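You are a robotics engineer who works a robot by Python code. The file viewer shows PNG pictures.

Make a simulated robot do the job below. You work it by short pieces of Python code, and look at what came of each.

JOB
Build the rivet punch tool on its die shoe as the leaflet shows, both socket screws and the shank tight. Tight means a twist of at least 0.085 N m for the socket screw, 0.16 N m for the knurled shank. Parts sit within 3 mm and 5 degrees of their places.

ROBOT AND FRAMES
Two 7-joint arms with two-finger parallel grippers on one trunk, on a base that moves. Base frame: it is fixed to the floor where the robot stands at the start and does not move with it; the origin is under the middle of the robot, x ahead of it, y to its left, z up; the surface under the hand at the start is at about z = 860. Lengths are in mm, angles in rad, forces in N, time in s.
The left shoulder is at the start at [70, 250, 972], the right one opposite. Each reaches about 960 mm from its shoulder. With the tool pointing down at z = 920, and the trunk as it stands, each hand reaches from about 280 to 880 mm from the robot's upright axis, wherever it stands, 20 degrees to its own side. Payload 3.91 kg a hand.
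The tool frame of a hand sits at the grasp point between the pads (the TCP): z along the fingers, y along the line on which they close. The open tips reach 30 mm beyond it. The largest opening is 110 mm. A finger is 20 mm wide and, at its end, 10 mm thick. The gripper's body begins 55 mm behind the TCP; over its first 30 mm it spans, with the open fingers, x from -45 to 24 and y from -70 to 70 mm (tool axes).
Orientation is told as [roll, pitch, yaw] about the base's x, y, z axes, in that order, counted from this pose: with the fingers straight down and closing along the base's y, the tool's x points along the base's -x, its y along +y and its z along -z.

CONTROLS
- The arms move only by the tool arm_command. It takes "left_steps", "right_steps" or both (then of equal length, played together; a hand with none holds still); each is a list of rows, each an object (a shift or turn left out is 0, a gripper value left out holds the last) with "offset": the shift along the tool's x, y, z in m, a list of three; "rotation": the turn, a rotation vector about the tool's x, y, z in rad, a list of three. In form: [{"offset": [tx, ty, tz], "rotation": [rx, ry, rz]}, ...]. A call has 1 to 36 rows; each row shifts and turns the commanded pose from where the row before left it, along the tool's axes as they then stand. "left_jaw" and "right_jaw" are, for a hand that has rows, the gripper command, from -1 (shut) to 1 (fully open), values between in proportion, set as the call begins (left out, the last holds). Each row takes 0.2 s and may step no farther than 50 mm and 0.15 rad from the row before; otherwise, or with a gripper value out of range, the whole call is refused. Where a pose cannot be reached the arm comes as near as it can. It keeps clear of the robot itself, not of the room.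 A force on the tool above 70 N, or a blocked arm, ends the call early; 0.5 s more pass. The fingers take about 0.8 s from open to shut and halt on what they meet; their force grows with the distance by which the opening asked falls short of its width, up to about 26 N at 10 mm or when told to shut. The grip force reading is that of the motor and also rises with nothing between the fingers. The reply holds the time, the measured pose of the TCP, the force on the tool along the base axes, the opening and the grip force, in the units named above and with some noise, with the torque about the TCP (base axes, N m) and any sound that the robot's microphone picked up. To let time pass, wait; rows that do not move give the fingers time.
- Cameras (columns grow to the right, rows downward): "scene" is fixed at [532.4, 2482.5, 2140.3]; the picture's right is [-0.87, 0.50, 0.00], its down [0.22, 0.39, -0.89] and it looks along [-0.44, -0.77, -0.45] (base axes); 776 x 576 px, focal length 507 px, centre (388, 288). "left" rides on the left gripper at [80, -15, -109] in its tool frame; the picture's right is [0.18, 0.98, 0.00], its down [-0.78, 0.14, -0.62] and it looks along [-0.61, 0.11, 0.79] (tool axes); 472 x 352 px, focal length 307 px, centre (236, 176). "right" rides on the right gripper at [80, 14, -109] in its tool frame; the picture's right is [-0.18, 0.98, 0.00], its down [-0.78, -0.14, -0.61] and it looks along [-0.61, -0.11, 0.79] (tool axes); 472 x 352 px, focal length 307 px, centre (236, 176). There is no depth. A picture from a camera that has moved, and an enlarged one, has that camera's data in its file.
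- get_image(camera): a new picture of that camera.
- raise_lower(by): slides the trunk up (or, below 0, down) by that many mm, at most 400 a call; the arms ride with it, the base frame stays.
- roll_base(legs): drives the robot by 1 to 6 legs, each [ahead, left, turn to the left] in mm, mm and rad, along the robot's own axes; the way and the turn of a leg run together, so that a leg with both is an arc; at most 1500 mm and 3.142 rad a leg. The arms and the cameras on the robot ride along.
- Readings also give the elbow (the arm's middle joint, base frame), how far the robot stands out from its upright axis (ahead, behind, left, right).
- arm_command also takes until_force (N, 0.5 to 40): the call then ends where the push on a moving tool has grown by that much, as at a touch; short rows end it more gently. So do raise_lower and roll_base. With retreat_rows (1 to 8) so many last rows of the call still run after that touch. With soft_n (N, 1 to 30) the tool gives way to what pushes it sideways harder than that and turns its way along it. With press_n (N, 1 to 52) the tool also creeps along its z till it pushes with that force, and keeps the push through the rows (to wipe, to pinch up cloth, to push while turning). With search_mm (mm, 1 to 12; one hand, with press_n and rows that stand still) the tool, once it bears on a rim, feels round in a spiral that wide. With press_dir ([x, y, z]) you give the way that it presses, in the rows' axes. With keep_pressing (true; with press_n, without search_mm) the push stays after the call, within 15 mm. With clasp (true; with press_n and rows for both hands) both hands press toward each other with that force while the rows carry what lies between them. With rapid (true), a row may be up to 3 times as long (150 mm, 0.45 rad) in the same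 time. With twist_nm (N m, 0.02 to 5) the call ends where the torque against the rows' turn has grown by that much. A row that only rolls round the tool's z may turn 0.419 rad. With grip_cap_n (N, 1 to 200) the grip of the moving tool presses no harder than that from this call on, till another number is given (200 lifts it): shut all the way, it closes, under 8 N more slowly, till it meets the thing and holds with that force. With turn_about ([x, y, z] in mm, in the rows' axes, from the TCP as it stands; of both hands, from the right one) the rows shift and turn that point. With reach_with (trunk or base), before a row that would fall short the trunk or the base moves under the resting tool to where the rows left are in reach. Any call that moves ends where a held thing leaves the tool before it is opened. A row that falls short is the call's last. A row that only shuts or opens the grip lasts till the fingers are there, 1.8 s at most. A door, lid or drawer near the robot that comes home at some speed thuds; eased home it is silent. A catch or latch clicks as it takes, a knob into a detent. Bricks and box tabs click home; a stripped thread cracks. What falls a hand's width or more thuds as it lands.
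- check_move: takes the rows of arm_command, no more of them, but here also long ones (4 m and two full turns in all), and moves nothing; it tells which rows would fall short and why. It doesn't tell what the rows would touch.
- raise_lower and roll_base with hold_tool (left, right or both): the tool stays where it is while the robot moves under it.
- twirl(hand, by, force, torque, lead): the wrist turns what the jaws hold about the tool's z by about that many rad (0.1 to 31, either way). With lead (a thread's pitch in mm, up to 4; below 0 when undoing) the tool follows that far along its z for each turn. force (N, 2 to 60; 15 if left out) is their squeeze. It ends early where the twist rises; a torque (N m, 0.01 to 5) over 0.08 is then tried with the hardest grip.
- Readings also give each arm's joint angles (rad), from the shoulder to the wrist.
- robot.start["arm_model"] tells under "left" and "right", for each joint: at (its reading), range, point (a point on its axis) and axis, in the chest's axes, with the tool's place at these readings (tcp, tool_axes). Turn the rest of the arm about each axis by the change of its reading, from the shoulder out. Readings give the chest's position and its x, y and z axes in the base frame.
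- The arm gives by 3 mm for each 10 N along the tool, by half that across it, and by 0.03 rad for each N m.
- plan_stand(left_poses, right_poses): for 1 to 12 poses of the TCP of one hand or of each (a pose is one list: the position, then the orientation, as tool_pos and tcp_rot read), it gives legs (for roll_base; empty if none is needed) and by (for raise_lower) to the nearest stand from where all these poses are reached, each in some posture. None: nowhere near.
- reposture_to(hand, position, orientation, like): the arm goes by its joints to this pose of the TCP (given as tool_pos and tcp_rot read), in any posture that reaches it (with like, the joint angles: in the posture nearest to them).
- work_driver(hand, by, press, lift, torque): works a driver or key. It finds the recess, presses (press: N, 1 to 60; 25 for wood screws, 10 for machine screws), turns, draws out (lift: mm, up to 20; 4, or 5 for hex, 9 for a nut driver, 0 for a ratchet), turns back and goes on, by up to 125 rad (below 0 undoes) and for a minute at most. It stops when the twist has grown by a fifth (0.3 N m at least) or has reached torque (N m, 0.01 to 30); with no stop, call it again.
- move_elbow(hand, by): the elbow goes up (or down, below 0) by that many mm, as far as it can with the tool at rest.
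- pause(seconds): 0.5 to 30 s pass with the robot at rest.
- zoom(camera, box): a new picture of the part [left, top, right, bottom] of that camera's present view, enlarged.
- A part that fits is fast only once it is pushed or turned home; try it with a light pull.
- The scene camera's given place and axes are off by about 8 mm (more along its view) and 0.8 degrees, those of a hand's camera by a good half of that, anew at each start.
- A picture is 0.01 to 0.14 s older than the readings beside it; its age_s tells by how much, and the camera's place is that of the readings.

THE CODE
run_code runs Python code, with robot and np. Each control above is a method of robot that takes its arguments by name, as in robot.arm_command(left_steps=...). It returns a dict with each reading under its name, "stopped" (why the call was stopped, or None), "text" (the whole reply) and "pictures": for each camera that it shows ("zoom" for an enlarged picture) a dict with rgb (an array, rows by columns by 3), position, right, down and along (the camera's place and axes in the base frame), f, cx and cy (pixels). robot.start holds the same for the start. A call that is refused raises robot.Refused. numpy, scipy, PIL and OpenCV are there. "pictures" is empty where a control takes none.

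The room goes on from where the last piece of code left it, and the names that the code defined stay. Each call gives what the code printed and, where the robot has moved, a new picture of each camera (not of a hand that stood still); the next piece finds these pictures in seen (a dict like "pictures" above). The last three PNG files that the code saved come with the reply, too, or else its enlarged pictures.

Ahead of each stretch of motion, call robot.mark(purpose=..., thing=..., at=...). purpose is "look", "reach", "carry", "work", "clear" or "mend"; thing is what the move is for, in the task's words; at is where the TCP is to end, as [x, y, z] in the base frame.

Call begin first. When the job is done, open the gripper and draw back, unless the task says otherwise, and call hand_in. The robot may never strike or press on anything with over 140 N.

Request:
begin()

```text
The code runs in /workdir/runs/start0.
clock: 0.0
left_tool_pos: [501.8, -21.2, 1258.7]
left_tcp_rot: [0.002, 0.003, 0.001]
left_force: [-0.2, 0.2, 0.0]
left_moment: [0.04, -0.01, -0.02]
left_width: 110.0
left_grasp_force: 0.0
left_joint angles: [2.454, 0.079, -1.653, 0.997, -0.784, 2.009, -2.077]
left_elbow: [326.6, 264.1, 1279.8]
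right_tool_pos: [342.6, -465.8, 1255.1]
right_tcp_rot: [0.001, -0.001, 0.001]
right_force: [0.5, -0.2, -0.4]
right_moment: [0.02, 0.01, -0.02]
right_width: 110.3
right_grasp_force: 0.0
right_joint angles: [0.246, 2.431, 0.25, 1.52, -0.66, 2.012, -2.971]
right_elbow: [14.8, -505.7, 1272.8]
trunk travel left (down, up): [-407.0, 533.0]
robot x, y, heading: [-3.2, -1.7, -0.001]
stands out: [556.0, 290.0, 336.0, 587.0]
chest position: [3.0, -1.6, 971.1]
chest axes: [[1.0, 0.0, -0.0025], [0.0, 1.0, 0.0015], [0.0025, -0.0015, 1.0]]
at 0 s; pictures: scene, right, left
```

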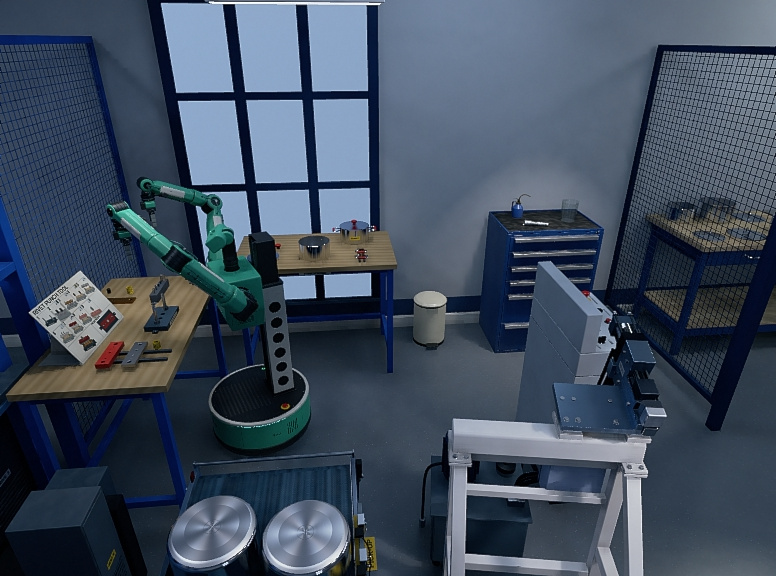

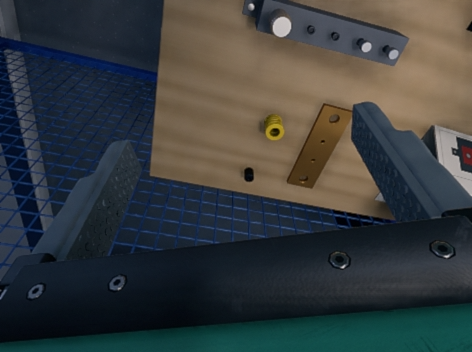

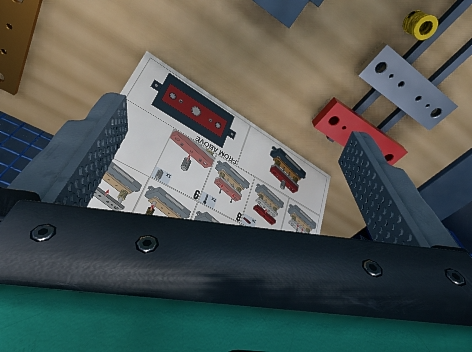

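```python
from PIL import Image
import json
def save(p,name,scale=1):
    im=Image.fromarray(p['rgb'])
    if scale!=1: im=im.resize((int(im.width*scale),int(im.height*scale)),Image.LANCZOS)
    im.save(name); return im.size
r=robot.zoom(camera='scene',box=[20,260,130,370])
print(r['text']); z1=r['pictures']['zoom']; print(save(z1,'a.png'))
r=robot.zoom(camera='scene',box=[85,265,205,385]); z2=r['pictures']['zoom']; print(save(z2,'b.png'))
r=robot.zoom(camera='left',box=[80,40,340,240]); z3=r['pictures']['zoom']; print(save(z3,'c.png'))
print({k:v for k,v in z3.items() if k!='rgb'})
print(robot.start.keys())
print(robot.start['arm_model'])
```

```text
5.24 times; it has an f, cx and cy of its own
(776, 576)
(776, 576)
(472, 352)
{'position': array([ 423. ,  -35.8, 1367.9]), 'right': array([-0.1785,  0.9839,  0.0014]), 'down': array([0.7757, 0.1398, 0.6154]), 'along': array([ 0.6053,  0.111 , -0.7882]), 'f': 540.3, 'cx': 281.8, 'cy': 239.4, 'age_s': 0.123}
dict_keys(['stopped', 'text', 'clock', 'left_tool_pos', 'left_tcp_rot', 'left_force', 'left_moment', 'left_width', 'left_grasp_force', 'left_joint angles', 'left_elbow', 'right_tool_pos', 'right_tcp_rot', 'right_force', 'right_moment', 'right_width', 'right_grasp_force', 'right_joint angles', 'right_elbow', 'trunk travel left (down, up)', 'robot x, y, heading', 'stands out', 'chest position', 'chest axes', 'pictures', 'arm_model'])
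{'left': {'at': [2.45358, 0.07889, -1.65283, 0.99711, -0.7833, 2.00905, -2.07747], 'range': [[-1.15192, 2.96706], [-0.40143, 2.56563], [-2.56563, 2.56563], [0.03491, 2.51327], [-2.86234, 2.86234], [-2.00713, 2.00713], [-3.00197, 3.00197]], 'point': [[67.6, 175.9, 0.2], [67.6, 251.5, 0.1], [143.3, 261.1, 92.7], [322.2, 263.6, 309.0], [383.4, 182.1, 372.4], [493.5, -16.9, 480.0], [493.7, -17.0, 425.0]], 'axis': [[0.0, -1.0, 0.0015], [-0.7741, 0.001, 0.633], [-0.6311, -0.0801, -0.7716], [0.7674, 0.0807, -0.636], [-0.4376, 0.791, -0.4276], [0.8744, 0.4852, 0.0026], [-0.0041, 0.0019, 1.0]], 'slides': [False, False, False, False, False, False, False], 'tcp': [494.3, -17.3, 290.0], 'tool_axes': [[-1.0, 0.0, -0.0041], [0.0, 1.0, -0.0019], [0.0041, -0.0019, -1.0]]}, 'right': {'at': [0.24539, 2.43072, 0.24958, 1.52053, -0.66026, 2.01149, -2.9709], 'range': [[-1.15192, 2.96706], [-0.40143, 2.56563], [-2.56563, 2.56563], [0.03491, 2.51327], [-2.86234, 2.86234], [-2.00713, 2.00713], [-3.00197, 3.00197]], 'point': [[67.5, -172.9, 0.8], [67.5, -248.5, 0.9], [45.2, -326.7, 89.2], [11.2, -505.3, 303.0], [111.8, -500.2, 368.2], [335.6, -461.2, 476.5], [335.9, -461.4, 421.5]], 'axis': [[0.0, -1.0, 0.0015], [-0.9694, -0.0004, -0.2454], [-0.186, -0.6514, 0.7356], [-0.3946, 0.7352, 0.5512], [0.8894, 0.1548, 0.4302], [-0.17, 0.9854, -0.0032], [0.0045, -0.0025, -1.0]], 'slides': [False, False, False, False, False, False, False], 'tcp': [336.5, -461.7, 286.5], 'tool_axes': [[-1.0, -0.0002, -0.0045], [-0.0001, 1.0, -0.0025], [0.0045, -0.0025, -1.0]]}}
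at 0 s; pictures: a.png, b.png, c.png
```

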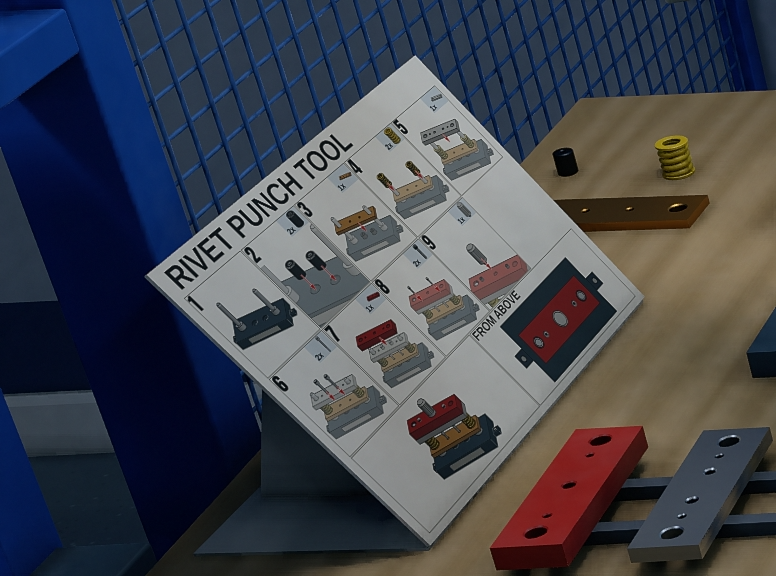

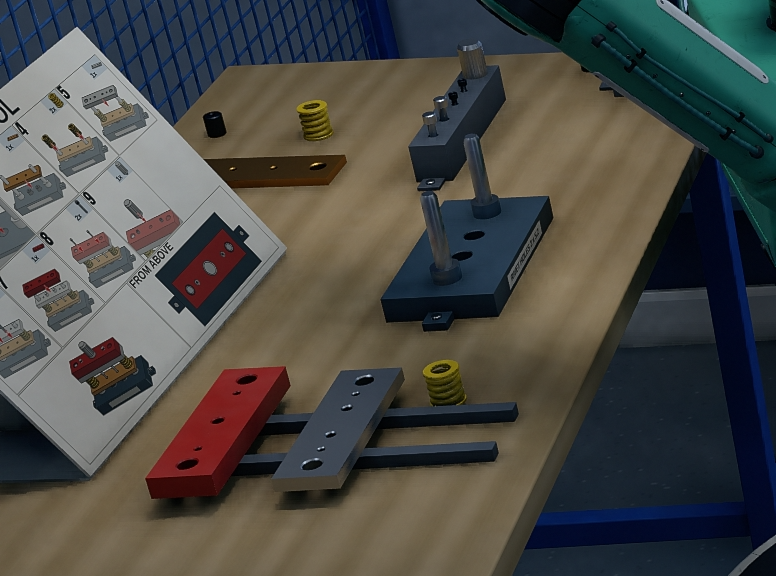

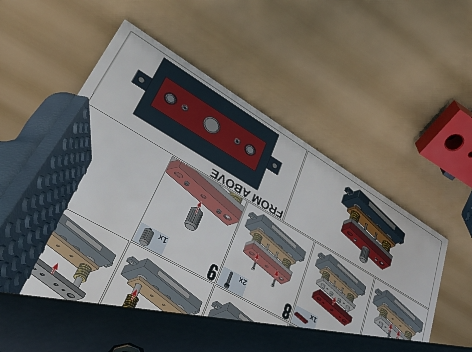

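```python
import cv2
def zoom(cam,box,name=None,scale=1):
    r=robot.zoom(camera=cam,box=[int(b) for b in box]); z=r['pictures']['zoom']
    if name: save(z,name,scale)
    return z
# rectify the leaflet
z=zoom('scene',[25,265,125,365])
print(z['f'],z['cx'],z['cy'])
def tofull(z,uv,f=507,c=(388,288)):
    uv=np.array(uv,float); return (uv-[z['cx'],z['cy']])/z['f']*f+c
def fromfull(z,uv,f=507,c=(388,288)):
    uv=np.array(uv,float); return (uv-c)/f*z['f']+[z['cx'],z['cy']]
cor=tofull(z1,[[147,273],[415,56],[643,296],[430,542]])
print(cor)
acc=[]
for i in range(6):
    z=zoom('scene',[25,268,125,364])
    H=cv2.getPerspectiveTransform(fromfull(z,cor).astype(np.float32),np.float32([[0,0],[1400,0],[1400,1100],[0,1100]]))
    acc.append(cv2.warpPerspective(z['rgb'],H,(1400,1100),flags=cv2.INTER_CUBIC).astype(float))
print(z['f']/507)
Image.fromarray(np.clip(np.mean(acc,0)*1.4,0,255).astype(np.uint8)).save('a.png')
```

```text
2919.2 2190.9 132.5
[[ 28.83201447 312.14831562]
 [ 80.03255709 270.69115985]
 [123.59122767 316.54239204]
 [ 82.8982591  363.53990504]]
5.997830374753452
at 0 s; pictures: a.png
```

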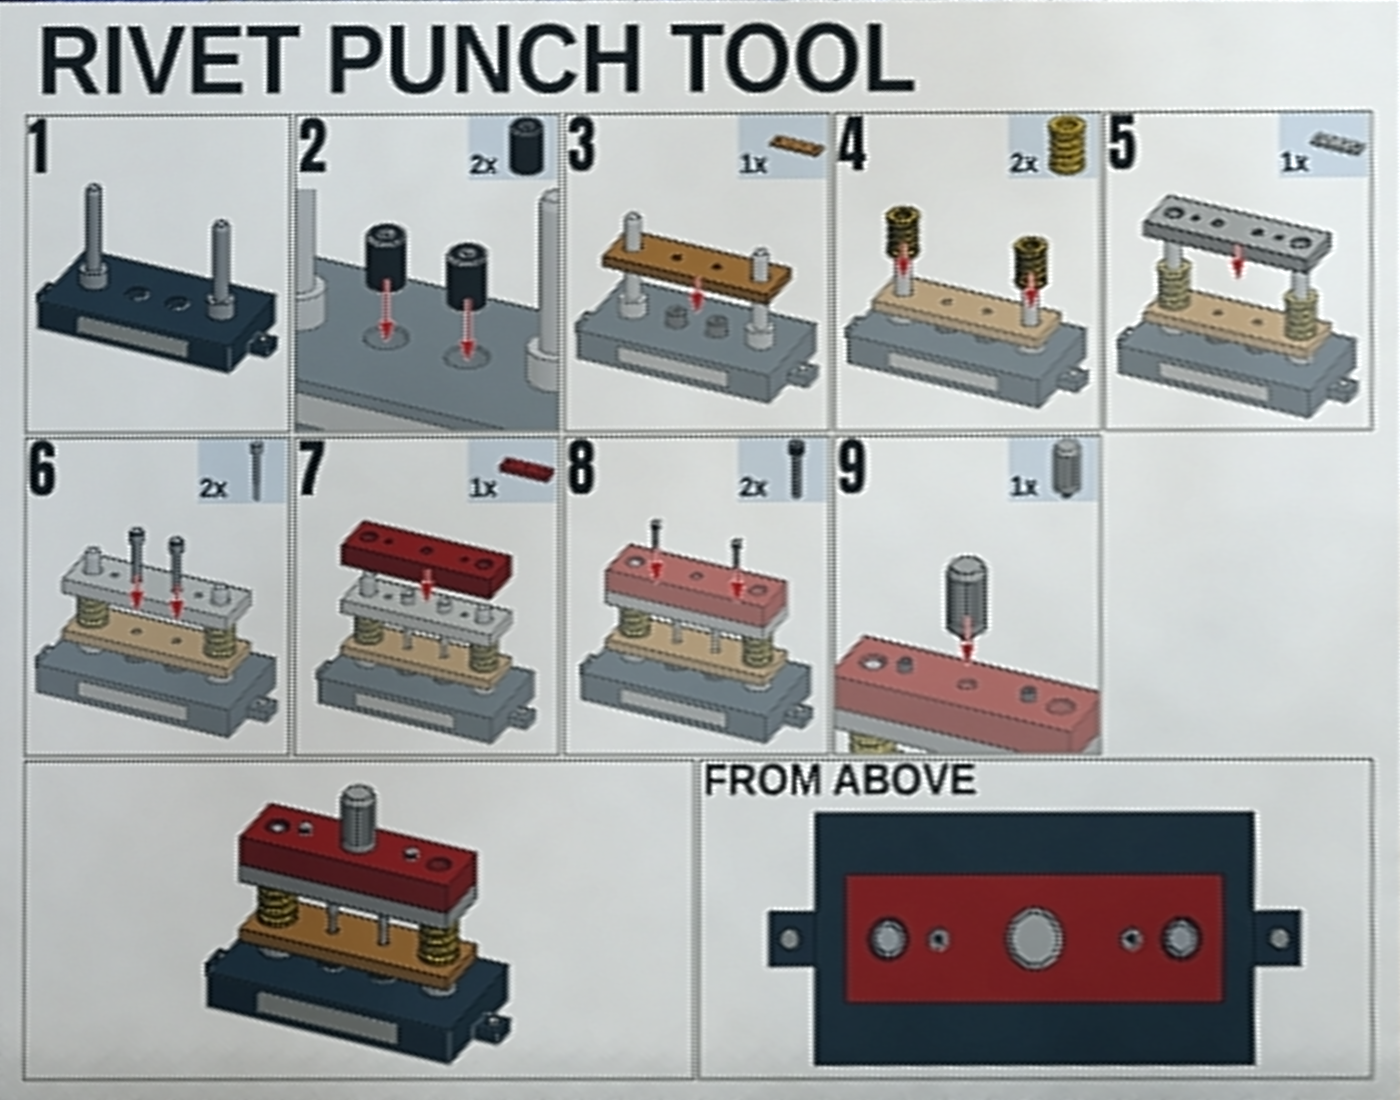

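```python
za=zoom('scene',[95,255,225,350],'a.png',1.5)
zb=zoom('right',[220,0,420,150],'b.png',2)
zc=zoom('right',[210,85,370,205],'c.png',2)
```

```text
at 0 s; pictures: a.png, b.png, c.png
```

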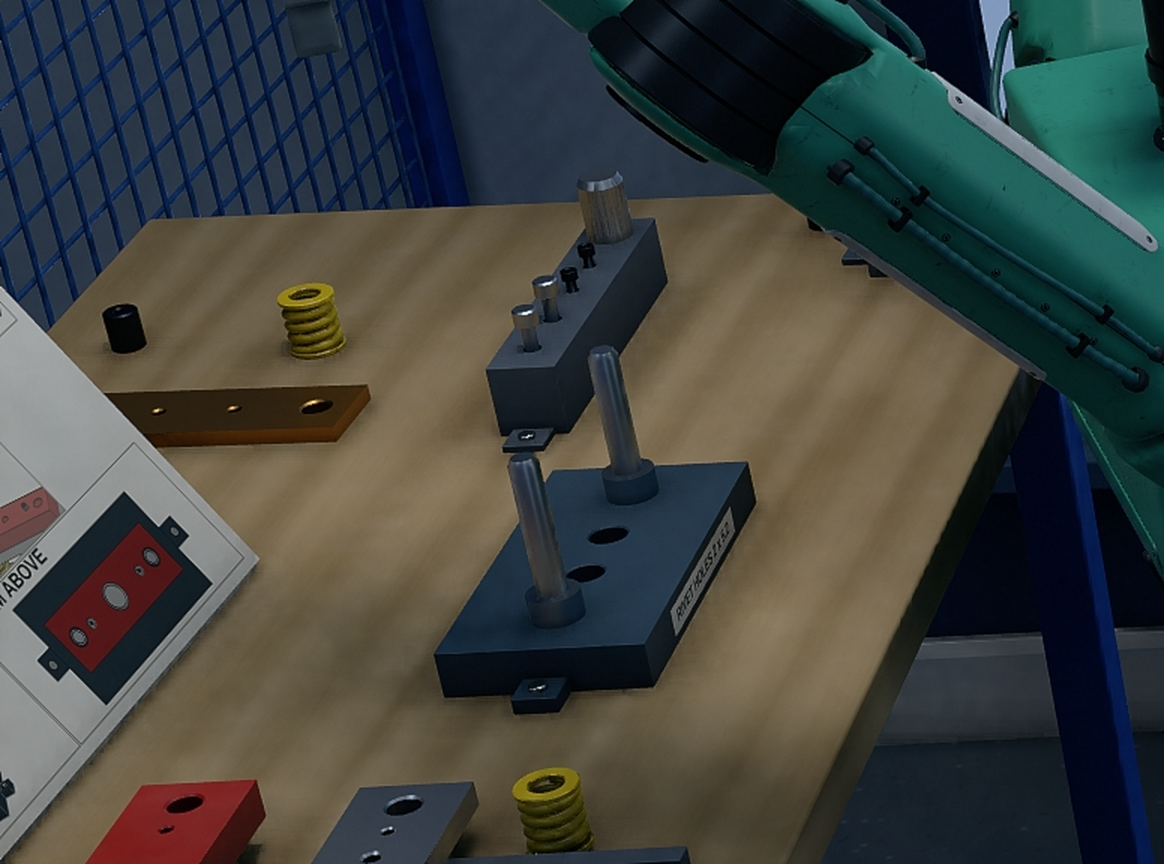

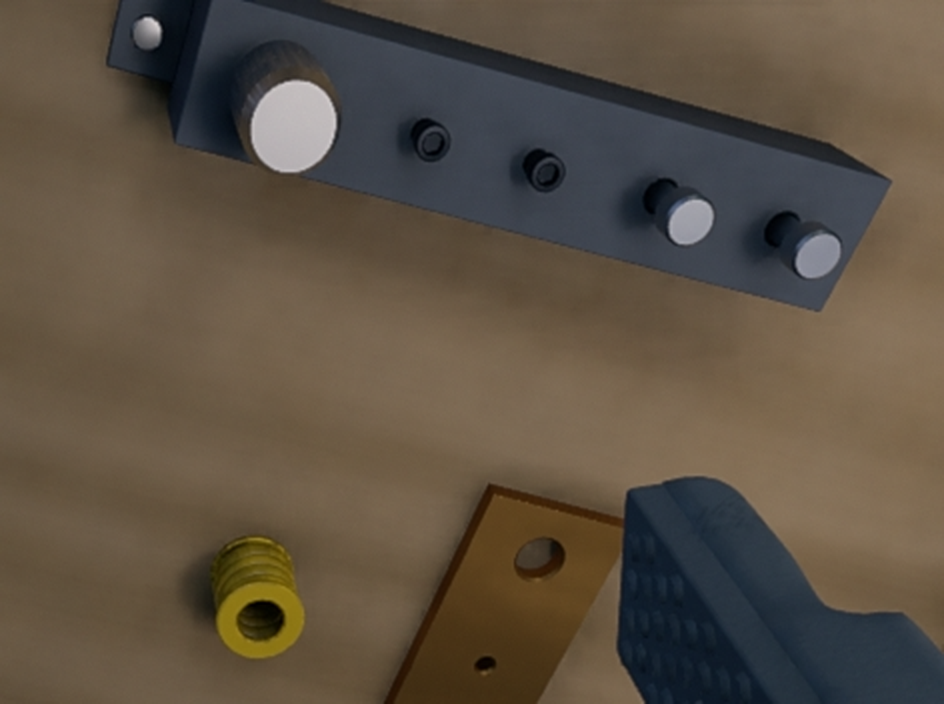

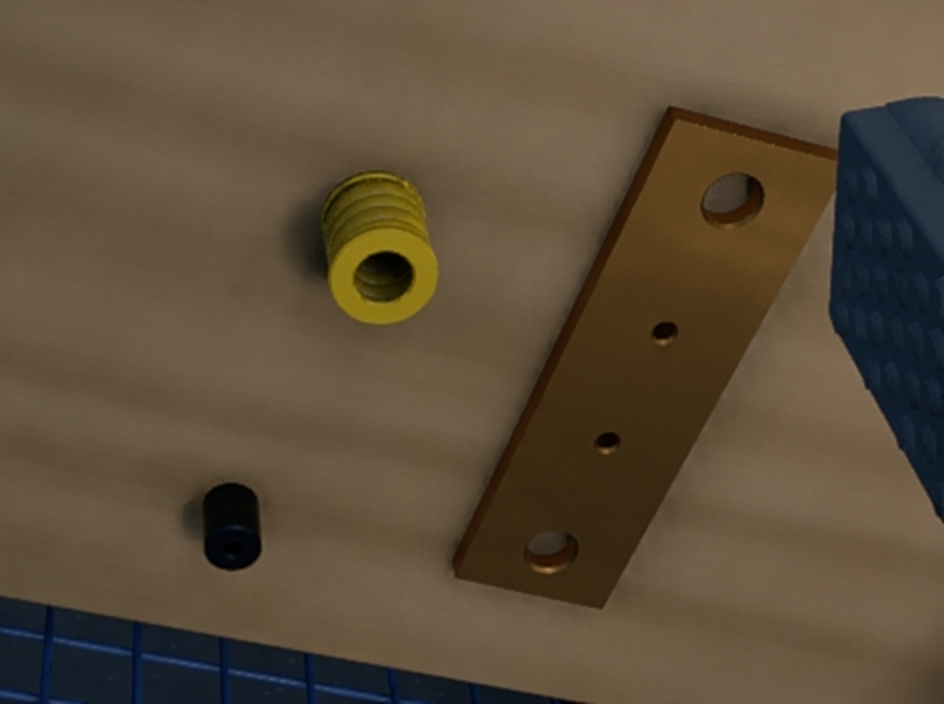

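```python
zd=zoom('scene',[0,240,260,435],'a.png',1.8)
ze=zoom('left',[290,0,472,170],'b.png',2)
zf=zoom('scene',[70,310,200,405],'c.png',1.5)
```

```text
at 0 s; pictures: a.png, b.png, c.png
```

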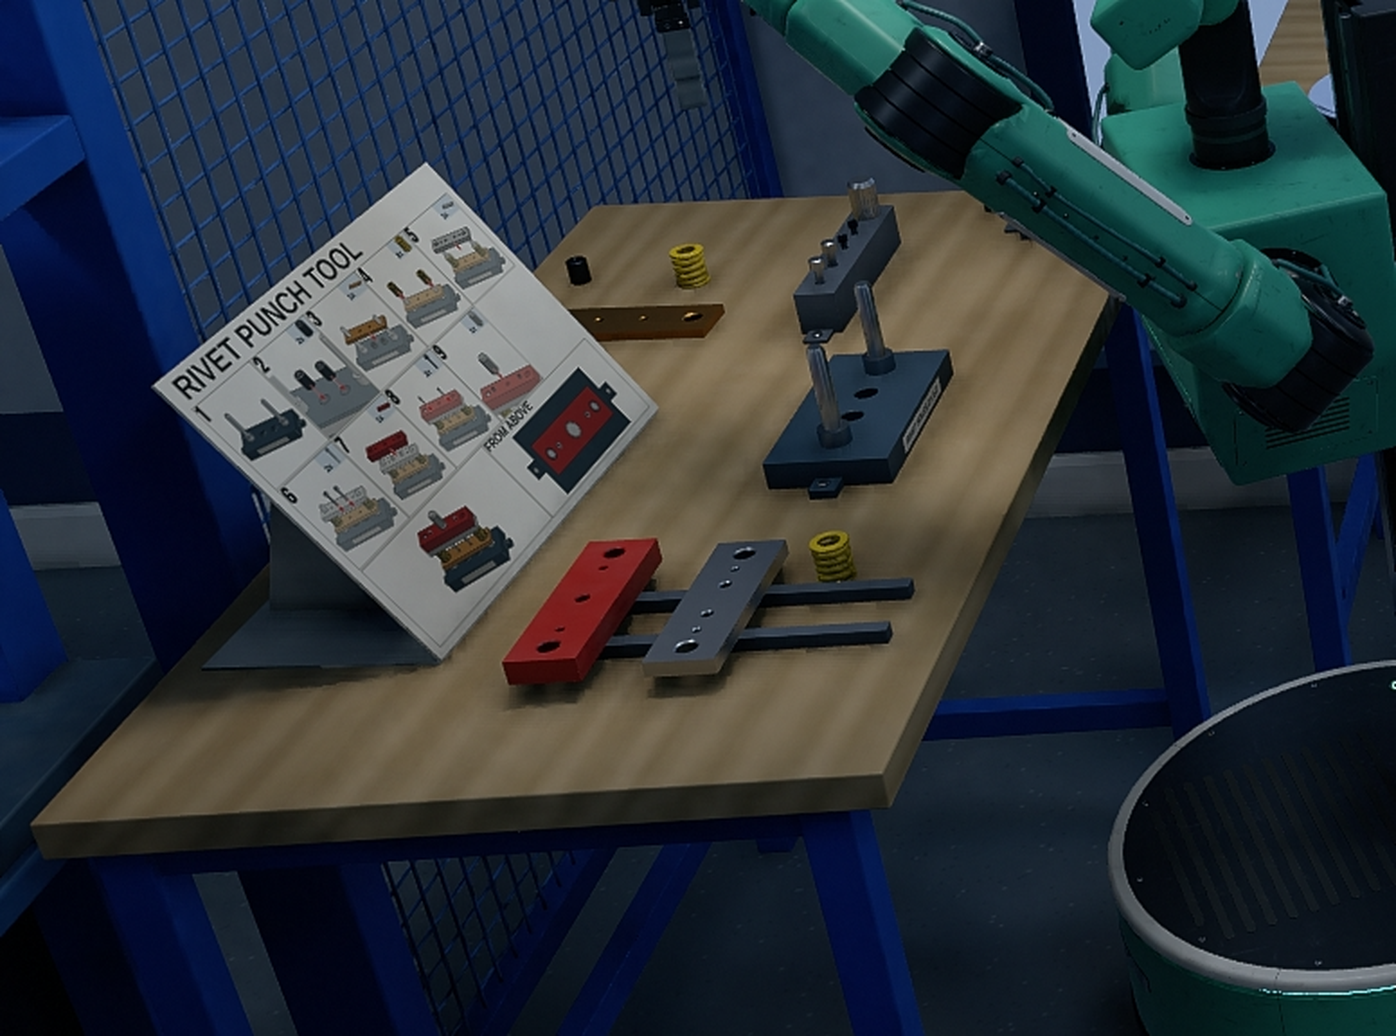

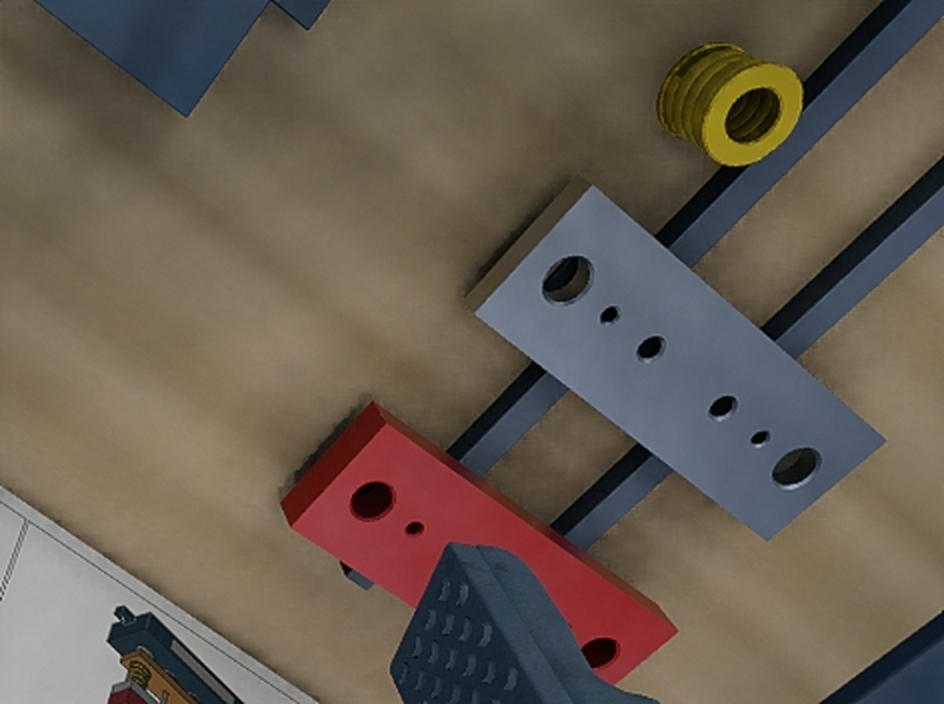

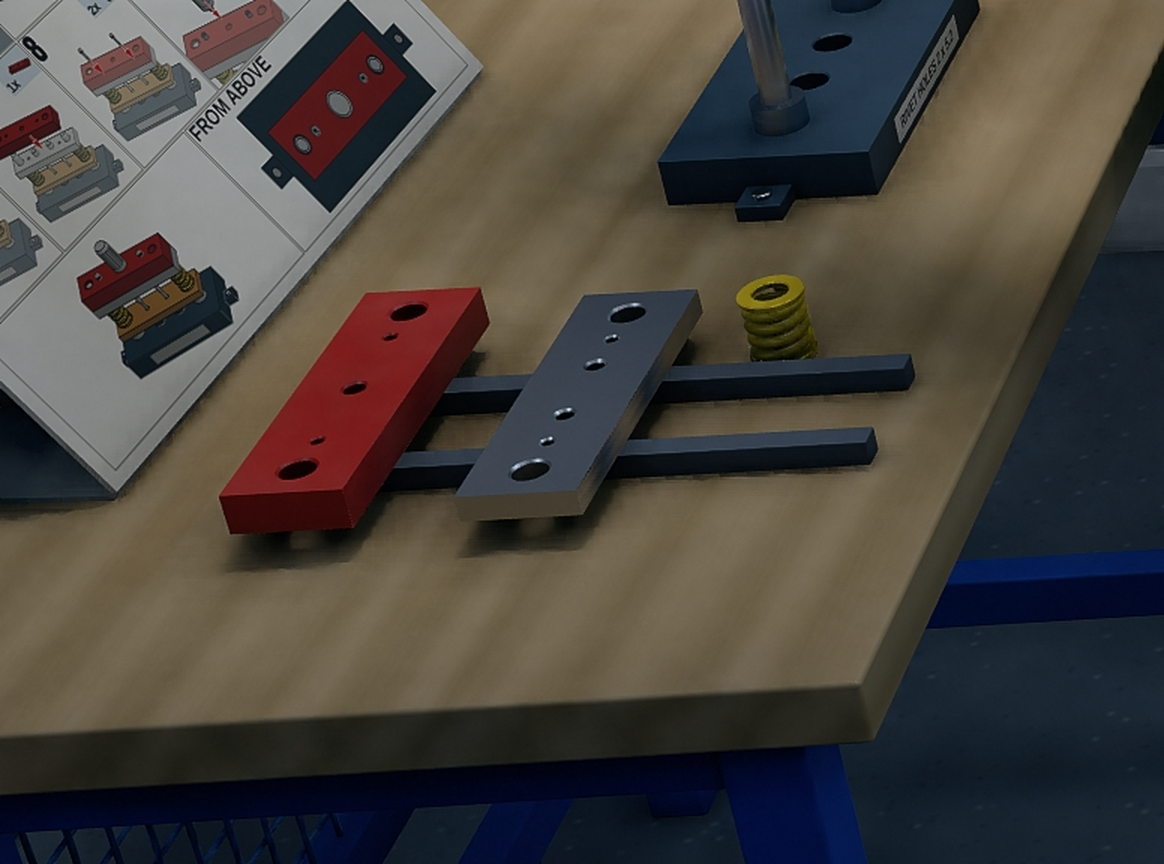

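```python
np.set_printoptions(precision=1,suppress=True)
def ray(p,uv,s=1):
    u,v=uv[0]/s,uv[1]/s
    d=np.array(p['along'])+np.array(p['right'])*(u-p['cx'])/p['f']+np.array(p['down'])*(v-p['cy'])/p['f']
    return np.array(p['position'],float),d/np.linalg.norm(d)
def hit(p,uv,z,s=1):
    o,d=ray(p,uv,s); return o+d*(z-o[2])/d[2]
def proj(p,X,s=1):
    d=np.array(X,float)-p['position']; zz=d@np.array(p['along'])
    return np.stack([(d@np.array(p['right']))/zz*p['f']+p['cx'],(d@np.array(p['down']))/zz*p['f']+p['cy']],-1)*s
def tri(rays):
    A=np.zeros((3,3));b=np.zeros(3)
    for o,d in rays:
        M=np.eye(3)-np.outer(d,d);A+=M;b+=M@o
    X=np.linalg.solve(A,b)
    return X,[round(float(np.linalg.norm(np.cross(X-o,d))),2) for o,d in rays]
print('bench',[hit(zd,uv,860,1.8) for uv in [(32,824),(884,775),(594,207),(1110,296)]])
print('shoe bottom',[hit(za,uv,860,1.5) for uv in [(444,697),(654,686),(756,502)]])
print('thing',hit(za,(860,265),860,1.5))
print('leaflet',[hit(zd,uv,860,1.8) for uv in [(442,662),(657,412),(203,668)]])
print('spring R top',tri([ray(za,(306,295),1.5),ray(zc,(383,276),2)]))
print('button top',tri([ray(za,(121,311),1.5),ray(zc,(233,547),2)]))
print('shank top',tri([ray(za,(600,178),1.5),ray(zb,(293,126),2)]))
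print('punch top',tri([ray(za,(525,310),1.5),ray(zb,(817,254),2)]))
print('punch top',tri([ray(za,(545,281),1.5),ray(zb,(690,220),2)]))
print('brass hole',tri([ray(za,(316,406),1.5),ray(zc,(732,200),2)]))
print('spring L top',tri([ray(zf,(770,292),1.5),ray(ze,(753,114),2)]))
print('grey hole',tri([ray(zf,(627,313),1.5),ray(ze,(568,280),2)]),tri([ray(zf,(530,470),1.5),ray(ze,(796,468),2)]))
print('red hole',tri([ray(zf,(409,312),1.5),ray(ze,(372,501),2)]))
print('shoe corner',tri([ray(zf,(658,163),1.5),ray(ze,(187,116),2)]))
print('shoe holes',hit(za,(608,535),885,1.5),hit(za,(586,573),885,1.5))
print({k:v for k,v in za.items() if k!='rgb'})
zg=zoom('scene',[165,255,225,300],'a.png')
zh=zoom('left',[0,0,100,110],'b.png',2)
zi=zoom('right',[350,0,472,230],'c.png',2)
```

```text
bench [array([1049.6,  345.6,  860. ]), array([490.5, 598. , 860. ]), array([ 608.7, -618.2,  860. ]), array([ 165.7, -123.3,  860. ])]
shoe bottom [array([515.6, 109.1, 860. ]), array([416.4, 152.9, 860. ]), array([333.2, -31.4, 860. ])]
thing [ 221. -322.  860.]
leaflet [array([778.7, 263.5, 860. ]), array([590. , -93.8, 860. ]), array([946.8, 176.9, 860. ])]
spring R top (array([ 540. , -428.2,  875.7]), [10.2, 10.2])
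button top (array([ 642.6, -489.6,  865.7]), [11.65, 11.65])
shank top (array([ 360.4, -405.7,  919.9]), [7.1, 7.1])
punch top (array([ 426.2, -251.8,  911.3]), [7.29, 7.29])
punch top (array([ 410. , -289.9,  910. ]), [7.02, 7.02])
brass hole (array([ 548.9, -317.1,  850.2]), [8.87, 8.87])
spring L top (array([479.1, 258.9, 877.4]), [1.94, 1.94])
grey hole (array([546.4, 226.5, 867.8]), [0.4, 0.4]) (array([603. , 358.3, 870.9]), [0.52, 0.52])
red hole (array([644.7, 183.1, 876. ]), [2.33, 2.33])
shoe corner (array([515.7,  64.1, 862.2]), [0.79, 0.79])
shoe holes [415.3  16.1 885. ] [432.2  54.9 885. ]
{'position': array([ 532.4, 2482.5, 2140.3]), 'right': array([-0.9,  0.5,  0. ]), 'down': array([ 0.2,  0.4, -0.9]), 'along': array([-0.4, -0.8, -0.5]), 'f': 3025.3, 'cx': 1749.0, 'cy': 201.4, 'age_s': 0.108}
at 0 s; pictures: a.png, b.png, c.png
```

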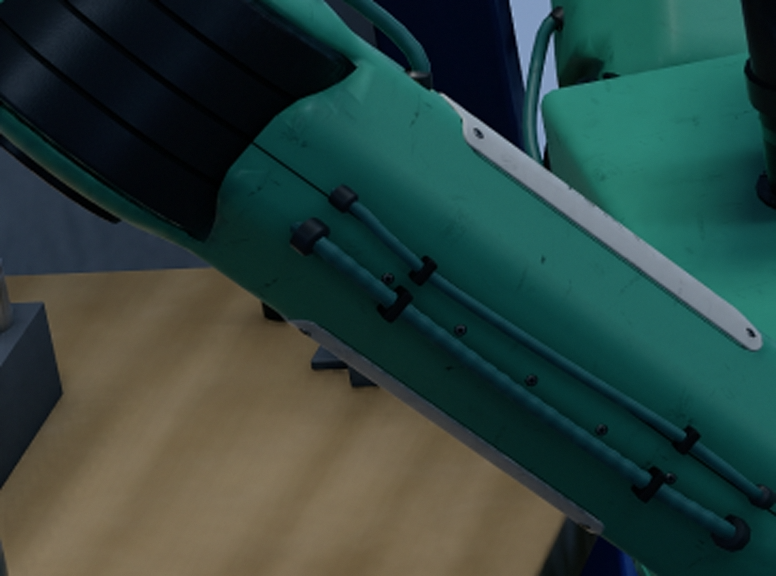

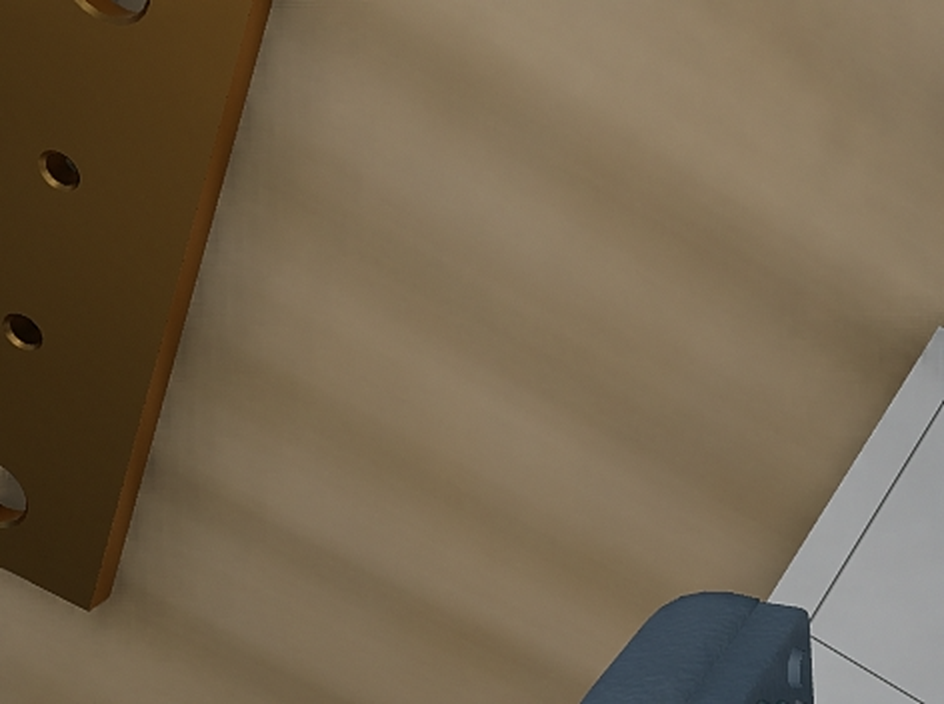

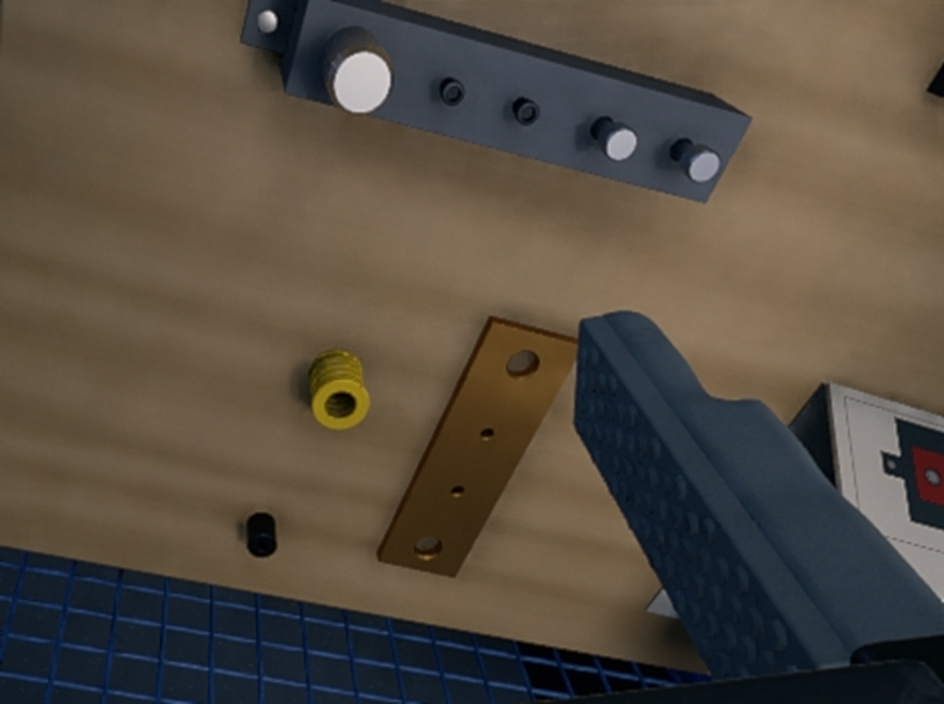

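```python
import time
from scipy.spatial.transform import Rotation as Rot, Slerp
from scipy.optimize import least_squares
from scipy import ndimage as ndi
np.set_printoptions(precision=3,suppress=True,linewidth=160)
R0=np.diag([-1.,1,-1])
def Rm(rpy): return Rot.from_euler('xyz',rpy).as_matrix()@R0
def rpy(R): return Rot.from_matrix(R@R0).as_euler('xyz')
state=dict(robot.start)
def pose(h,s=None):
    s=s or state
    return np.array(s[h+'_tool_pos'],float),Rm(s[h+'_tcp_rot'])
t=time.time(); r=robot.get_image(camera='right'); print(time.time()-t, r.keys(), r['text'])
t=time.time(); r=robot.zoom(camera='right',box=[0,0,118,88]); print(time.time()-t, r.keys())
for h in ['left','right']:
  for i in range(3):
    p=robot.get_image(camera=h)['pictures'][h]
    P,R=pose(h)
    print(h,p['position'],R.T@(p['position']-P),R.T@p['right'],R.T@p['down'],R.T@p['along'],p['f'],p['cx'],p['cy'])
print({k:v for k,v in r['pictures']['zoom'].items() if k!='rgb'})
print('brass small holes',tri([ray(zh,(59,170),2),ray(zc,(664,333),2)]),tri([ray(zh,(22,332),2),ray(zc,(607,443),2)]),tri([ray(zh,(90,610),2),ray(zc,(603,608),2)]))
print('leaflet corner',tri([ray(z3,(126,20)),ray(zi,(829,384),2)]))
print(state['left_tool_pos'],state['left_tcp_rot'])
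```

```text
1.1770331859588623 dict_keys(['stopped', 'text', 'taken', 'pictures']) taken
0.9933176040649414 dict_keys(['stopped', 'text', '4.00 times; it has an f, cx and cy of its own', 'pictures'])
left [ 423.   -35.8 1367.9] [  79.142  -14.303 -108.992] [0.178 0.984 0.001] [-0.774  0.14  -0.617] [-0.608  0.109  0.787] 307.0 236.0 176.0
left [ 423.   -35.8 1367.9] [  79.142  -14.303 -108.992] [0.178 0.984 0.001] [-0.774  0.14  -0.617] [-0.608  0.109  0.787] 307.0 236.0 176.0
left [ 423.   -35.8 1367.9] [  79.142  -14.303 -108.992] [0.178 0.984 0.001] [-0.774  0.14  -0.617] [-0.608  0.109  0.787] 307.0 236.0 176.0
right [ 262.9 -449.6 1363.5] [  79.575   16.388 -108.463] [-0.179  0.984  0.001] [-0.775 -0.141 -0.616] [-0.606 -0.111  0.788] 307.0 236.0 176.0
right [ 262.9 -449.6 1363.5] [  79.575   16.388 -108.463] [-0.179  0.984  0.001] [-0.775 -0.141 -0.616] [-0.606 -0.111  0.788] 307.0 236.0 176.0
right [ 262.9 -449.6 1363.5] [  79.575   16.388 -108.463] [-0.179  0.984  0.001] [-0.775 -0.141 -0.616] [-0.606 -0.111  0.788] 307.0 236.0 176.0
{'position': array([ 262.9, -449.6, 1363.5]), 'right': array([0.178, 0.984, 0.   ]), 'down': array([ 0.775, -0.14 ,  0.616]), 'along': array([ 0.607, -0.11 , -0.787]), 'f': 1228.0, 'cx': 944.0, 'cy': 704.0, 'age_s': 0.111}
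brass small holes (array([ 586.127, -344.864,  876.784]), [0.96, 0.96]) (array([ 626.122, -363.598,  876.326]), [0.97, 0.97]) (array([ 699.054, -366.662,  875.146]), [1.1, 1.1])
leaflet corner (array([ 588.131, -146.143,  873.028]), [2.3, 2.3])
[501.8, -21.2, 1258.7] [0.002, 0.003, 0.001]
at 0 s; pictures: 022_zoom.png
```

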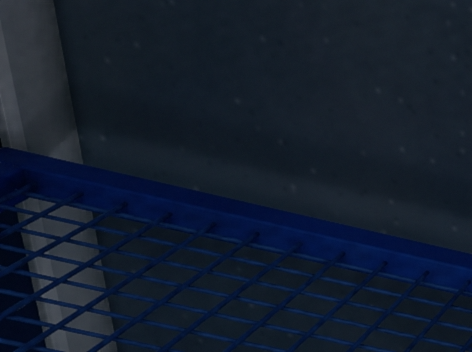

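```python
import pickle,os
def mosaic(cam,box=None,k=4,n=1):
    W,Hh,f0=(776,576,507.) if cam=='scene' else (472,352,307.)
    if box is None: box=[0,0,W,Hh]
    box=[int(max(0,box[0])),int(max(0,box[1])),int(min(W,box[2])),int(min(Hh,box[3]))]
    tw,th=int(np.ceil(W/k)),int(np.ceil(Hh/k))
    def starts(a,b,t,M):
        if b-a<=t: return [int(np.clip((a+b-t)//2,0,M-t))]
        m=int(np.ceil((b-a-t)/(t-2)))+1
        return [int(round(x)) for x in np.linspace(a,b-t,m)]
    ow,oh=(box[2]-box[0])*k,(box[3]-box[1])*k
    F=f0*k; CX=(W/2-box[0])*k; CY=(Hh/2-box[1])*k
    acc=np.zeros((oh,ow,3)); wt=np.zeros((oh,ow))
    for y in starts(box[1],box[3],th,Hh):
        for x in starts(box[0],box[2],tw,W):
          for _ in range(n):
            z=robot.zoom(camera=cam,box=[x,y,x+tw,y+th])['pictures']['zoom']
            s=F/z['f']
            M=np.array([[s,0,(0.5-z['cx'])*s+CX-0.5],[0,s,(0.5-z['cy'])*s+CY-0.5]])
            hh,ww=z['rgb'].shape[:2]
            w=np.minimum.outer(np.minimum(np.arange(hh)+.1,hh-1-np.arange(hh)+.1),np.minimum(np.arange(ww)+.1,ww-1-np.arange(ww)+.1)).clip(0,20)
            im=cv2.warpAffine(z['rgb'].astype(np.float32),M,(ow,oh),flags=cv2.INTER_LINEAR,borderMode=cv2.BORDER_REPLICATE)
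            w=cv2.warpAffine(w,M,(ow,oh))
            acc+=im*w[...,None]; wt+=w
    out=dict(z); out.update(rgb=(acc/np.maximum(wt,1e-6)[...,None]).round().clip(0,255).astype(np.uint8),f=F,cx=CX,cy=CY,cam=cam,box=box,k=k)
    return out
def show(p,name,crop=None,scale=1,gamma=0.7,pts=None):
    im=(255*(p['rgb']/255.)**gamma).astype(np.uint8)
    x0,y0=0,0
    if crop is not None:
        x0,y0,x1,y1=[int(max(0,c)) for c in crop]; im=im[y0:y1,x0:x1]
    im=cv2.resize(im,None,fx=scale,fy=scale,interpolation=cv2.INTER_CUBIC if scale>=1 else cv2.INTER_AREA)
    if pts is not None:
        cols=[(255,0,0),(0,255,0),(0,255,255),(255,0,255)]
        for i,P in enumerate(pts):
            for u,v in np.atleast_2d(P):
                a,b=int((u-x0)*scale),int((v-y0)*scale)
                if 0<=a<im.shape[1] and 0<=b<im.shape[0]: cv2.circle(im,(a,b),1,cols[i%4],-1)
    if name: Image.fromarray(im).save(name)
    return im
V={}
V['r0']=mosaic('right',[0,0,472,260],3); V['l0']=mosaic('left',[0,0,472,260],3)
show(V['r0'],'a.png'); show(V['l0'],'b.png');
```

```text
at 0 s; pictures: a.png, b.png
```

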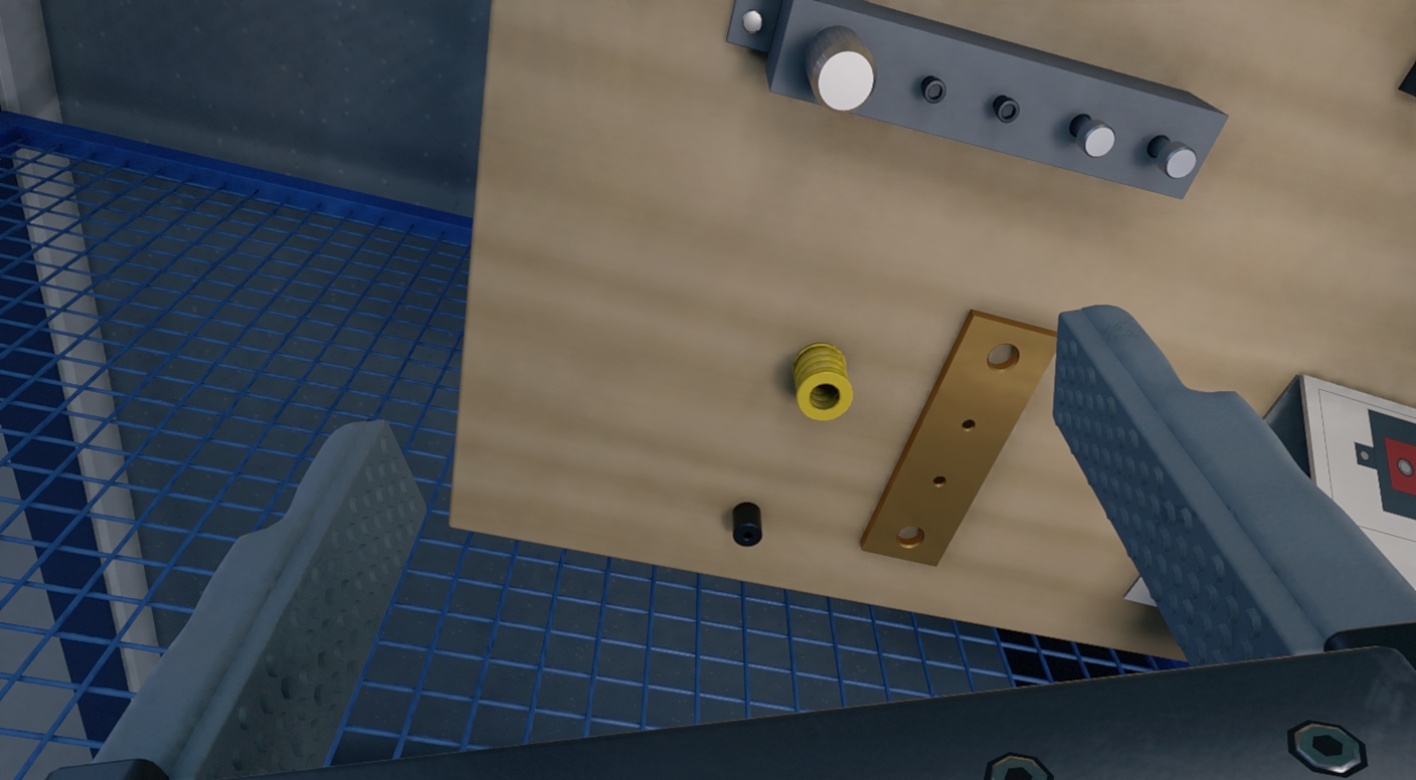

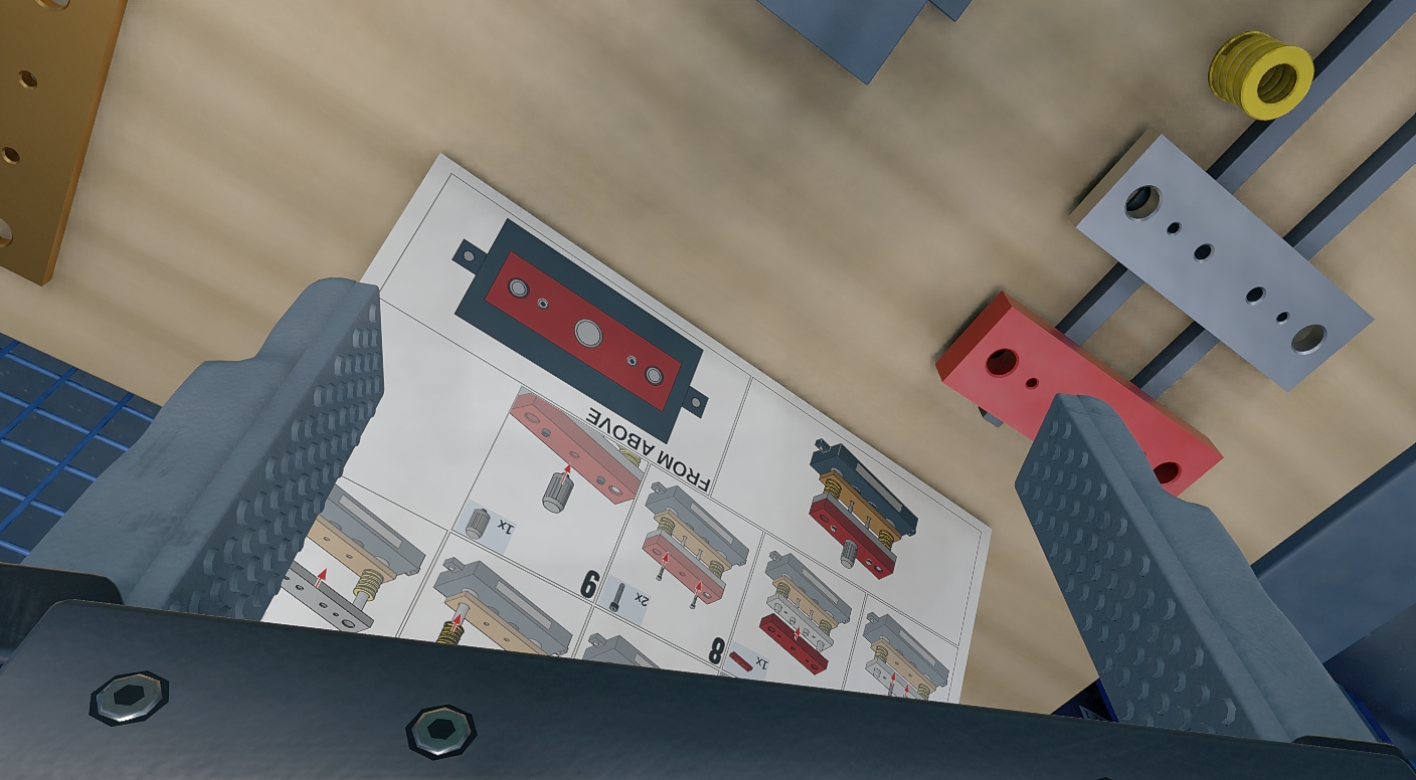

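```python
def camR(p): 
    M=np.array([p['right'],p['down'],p['along']],float).T
    U,S,Vt=np.linalg.svd(M); return U@Vt
for h,key,uvs in [('right','r0',[(385,421),(426,507),(1058,315),(1054,418)]),('left','l0',[(378,287),(384,391),(1057,395),(1015,484)])]:
    P,R=pose(h); p=V[key]
    for uv in uvs:
        o,d=ray(p,uv); o=R.T@(o-P); d=R.T@d
        print(h,o+d*(30-o[2])/d[2])
print('button1 top',hit(V['r0'],(747,534),888),'bottom edge',hit(V['r0'],(747,502),863))
print('spring',hit(V['r0'],(825,396),900))
print('brass holes',hit(V['r0'],(1003,356),874),hit(V['r0'],(910,538),874))
print('rack', hit(V['r0'],(770,90),915),hit(V['r0'],(1183,198),915),hit(V['r0'],(1228,115),915))
print('bench',hit(V['r0'],(450,526),862),hit(V['r0'],(492,0),862),hit(V['r0'],(1180,660),862))
print('springL',hit(V['l0'],(1277,82),900))
print('grey',hit(V['l0'],(1143,202),888),hit(V['l0'],(1309,339),888))
print('red',hit(V['l0'],(1002,362),896))
print('shoe corner',hit(V['l0'],(868,84),888))
print('leaflet',hit(V['l0'],(442,153),868),hit(V['l0'],(991,527),868))
```

```text
right [  6.612 -54.514  30.   ]
right [-12.501 -54.298  30.   ]
right [ 6.026 60.304 30.   ]
right [-13.658  60.601  30.   ]
left [ 10.385 -55.436  30.   ]
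left [ -8.726 -55.18   30.   ]
left [11.13  58.901 30.   ]
left [-7.955 58.923 30.   ]
button1 top [ 638.681 -491.51   888.   ] bottom edge [ 631.168 -489.506  863.   ]
spring [ 537.104 -430.903  900.   ]
brass holes [ 544.327 -323.982  874.   ] [ 672.965 -384.081  874.   ]
rack [ 366.658 -439.966  915.   ] [ 450.072 -250.309  915.   ] [ 414.526 -235.109  915.   ]
bench [ 615.706 -694.475  862.   ] [ 315.857 -563.935  862.   ] [ 843.234 -181.013  862.   ]
springL [474.467 244.92  900.   ]
grey [540.627 215.387 888.   ] [596.158 344.704 888.   ]
red [637.511 174.181 896.   ]
shoe corner [511.64   59.121 888.   ]
leaflet [ 587.047 -146.485  868.   ] [771.473 226.169 868.   ]
at 0 s; pictures: none, as the robot has not moved
```

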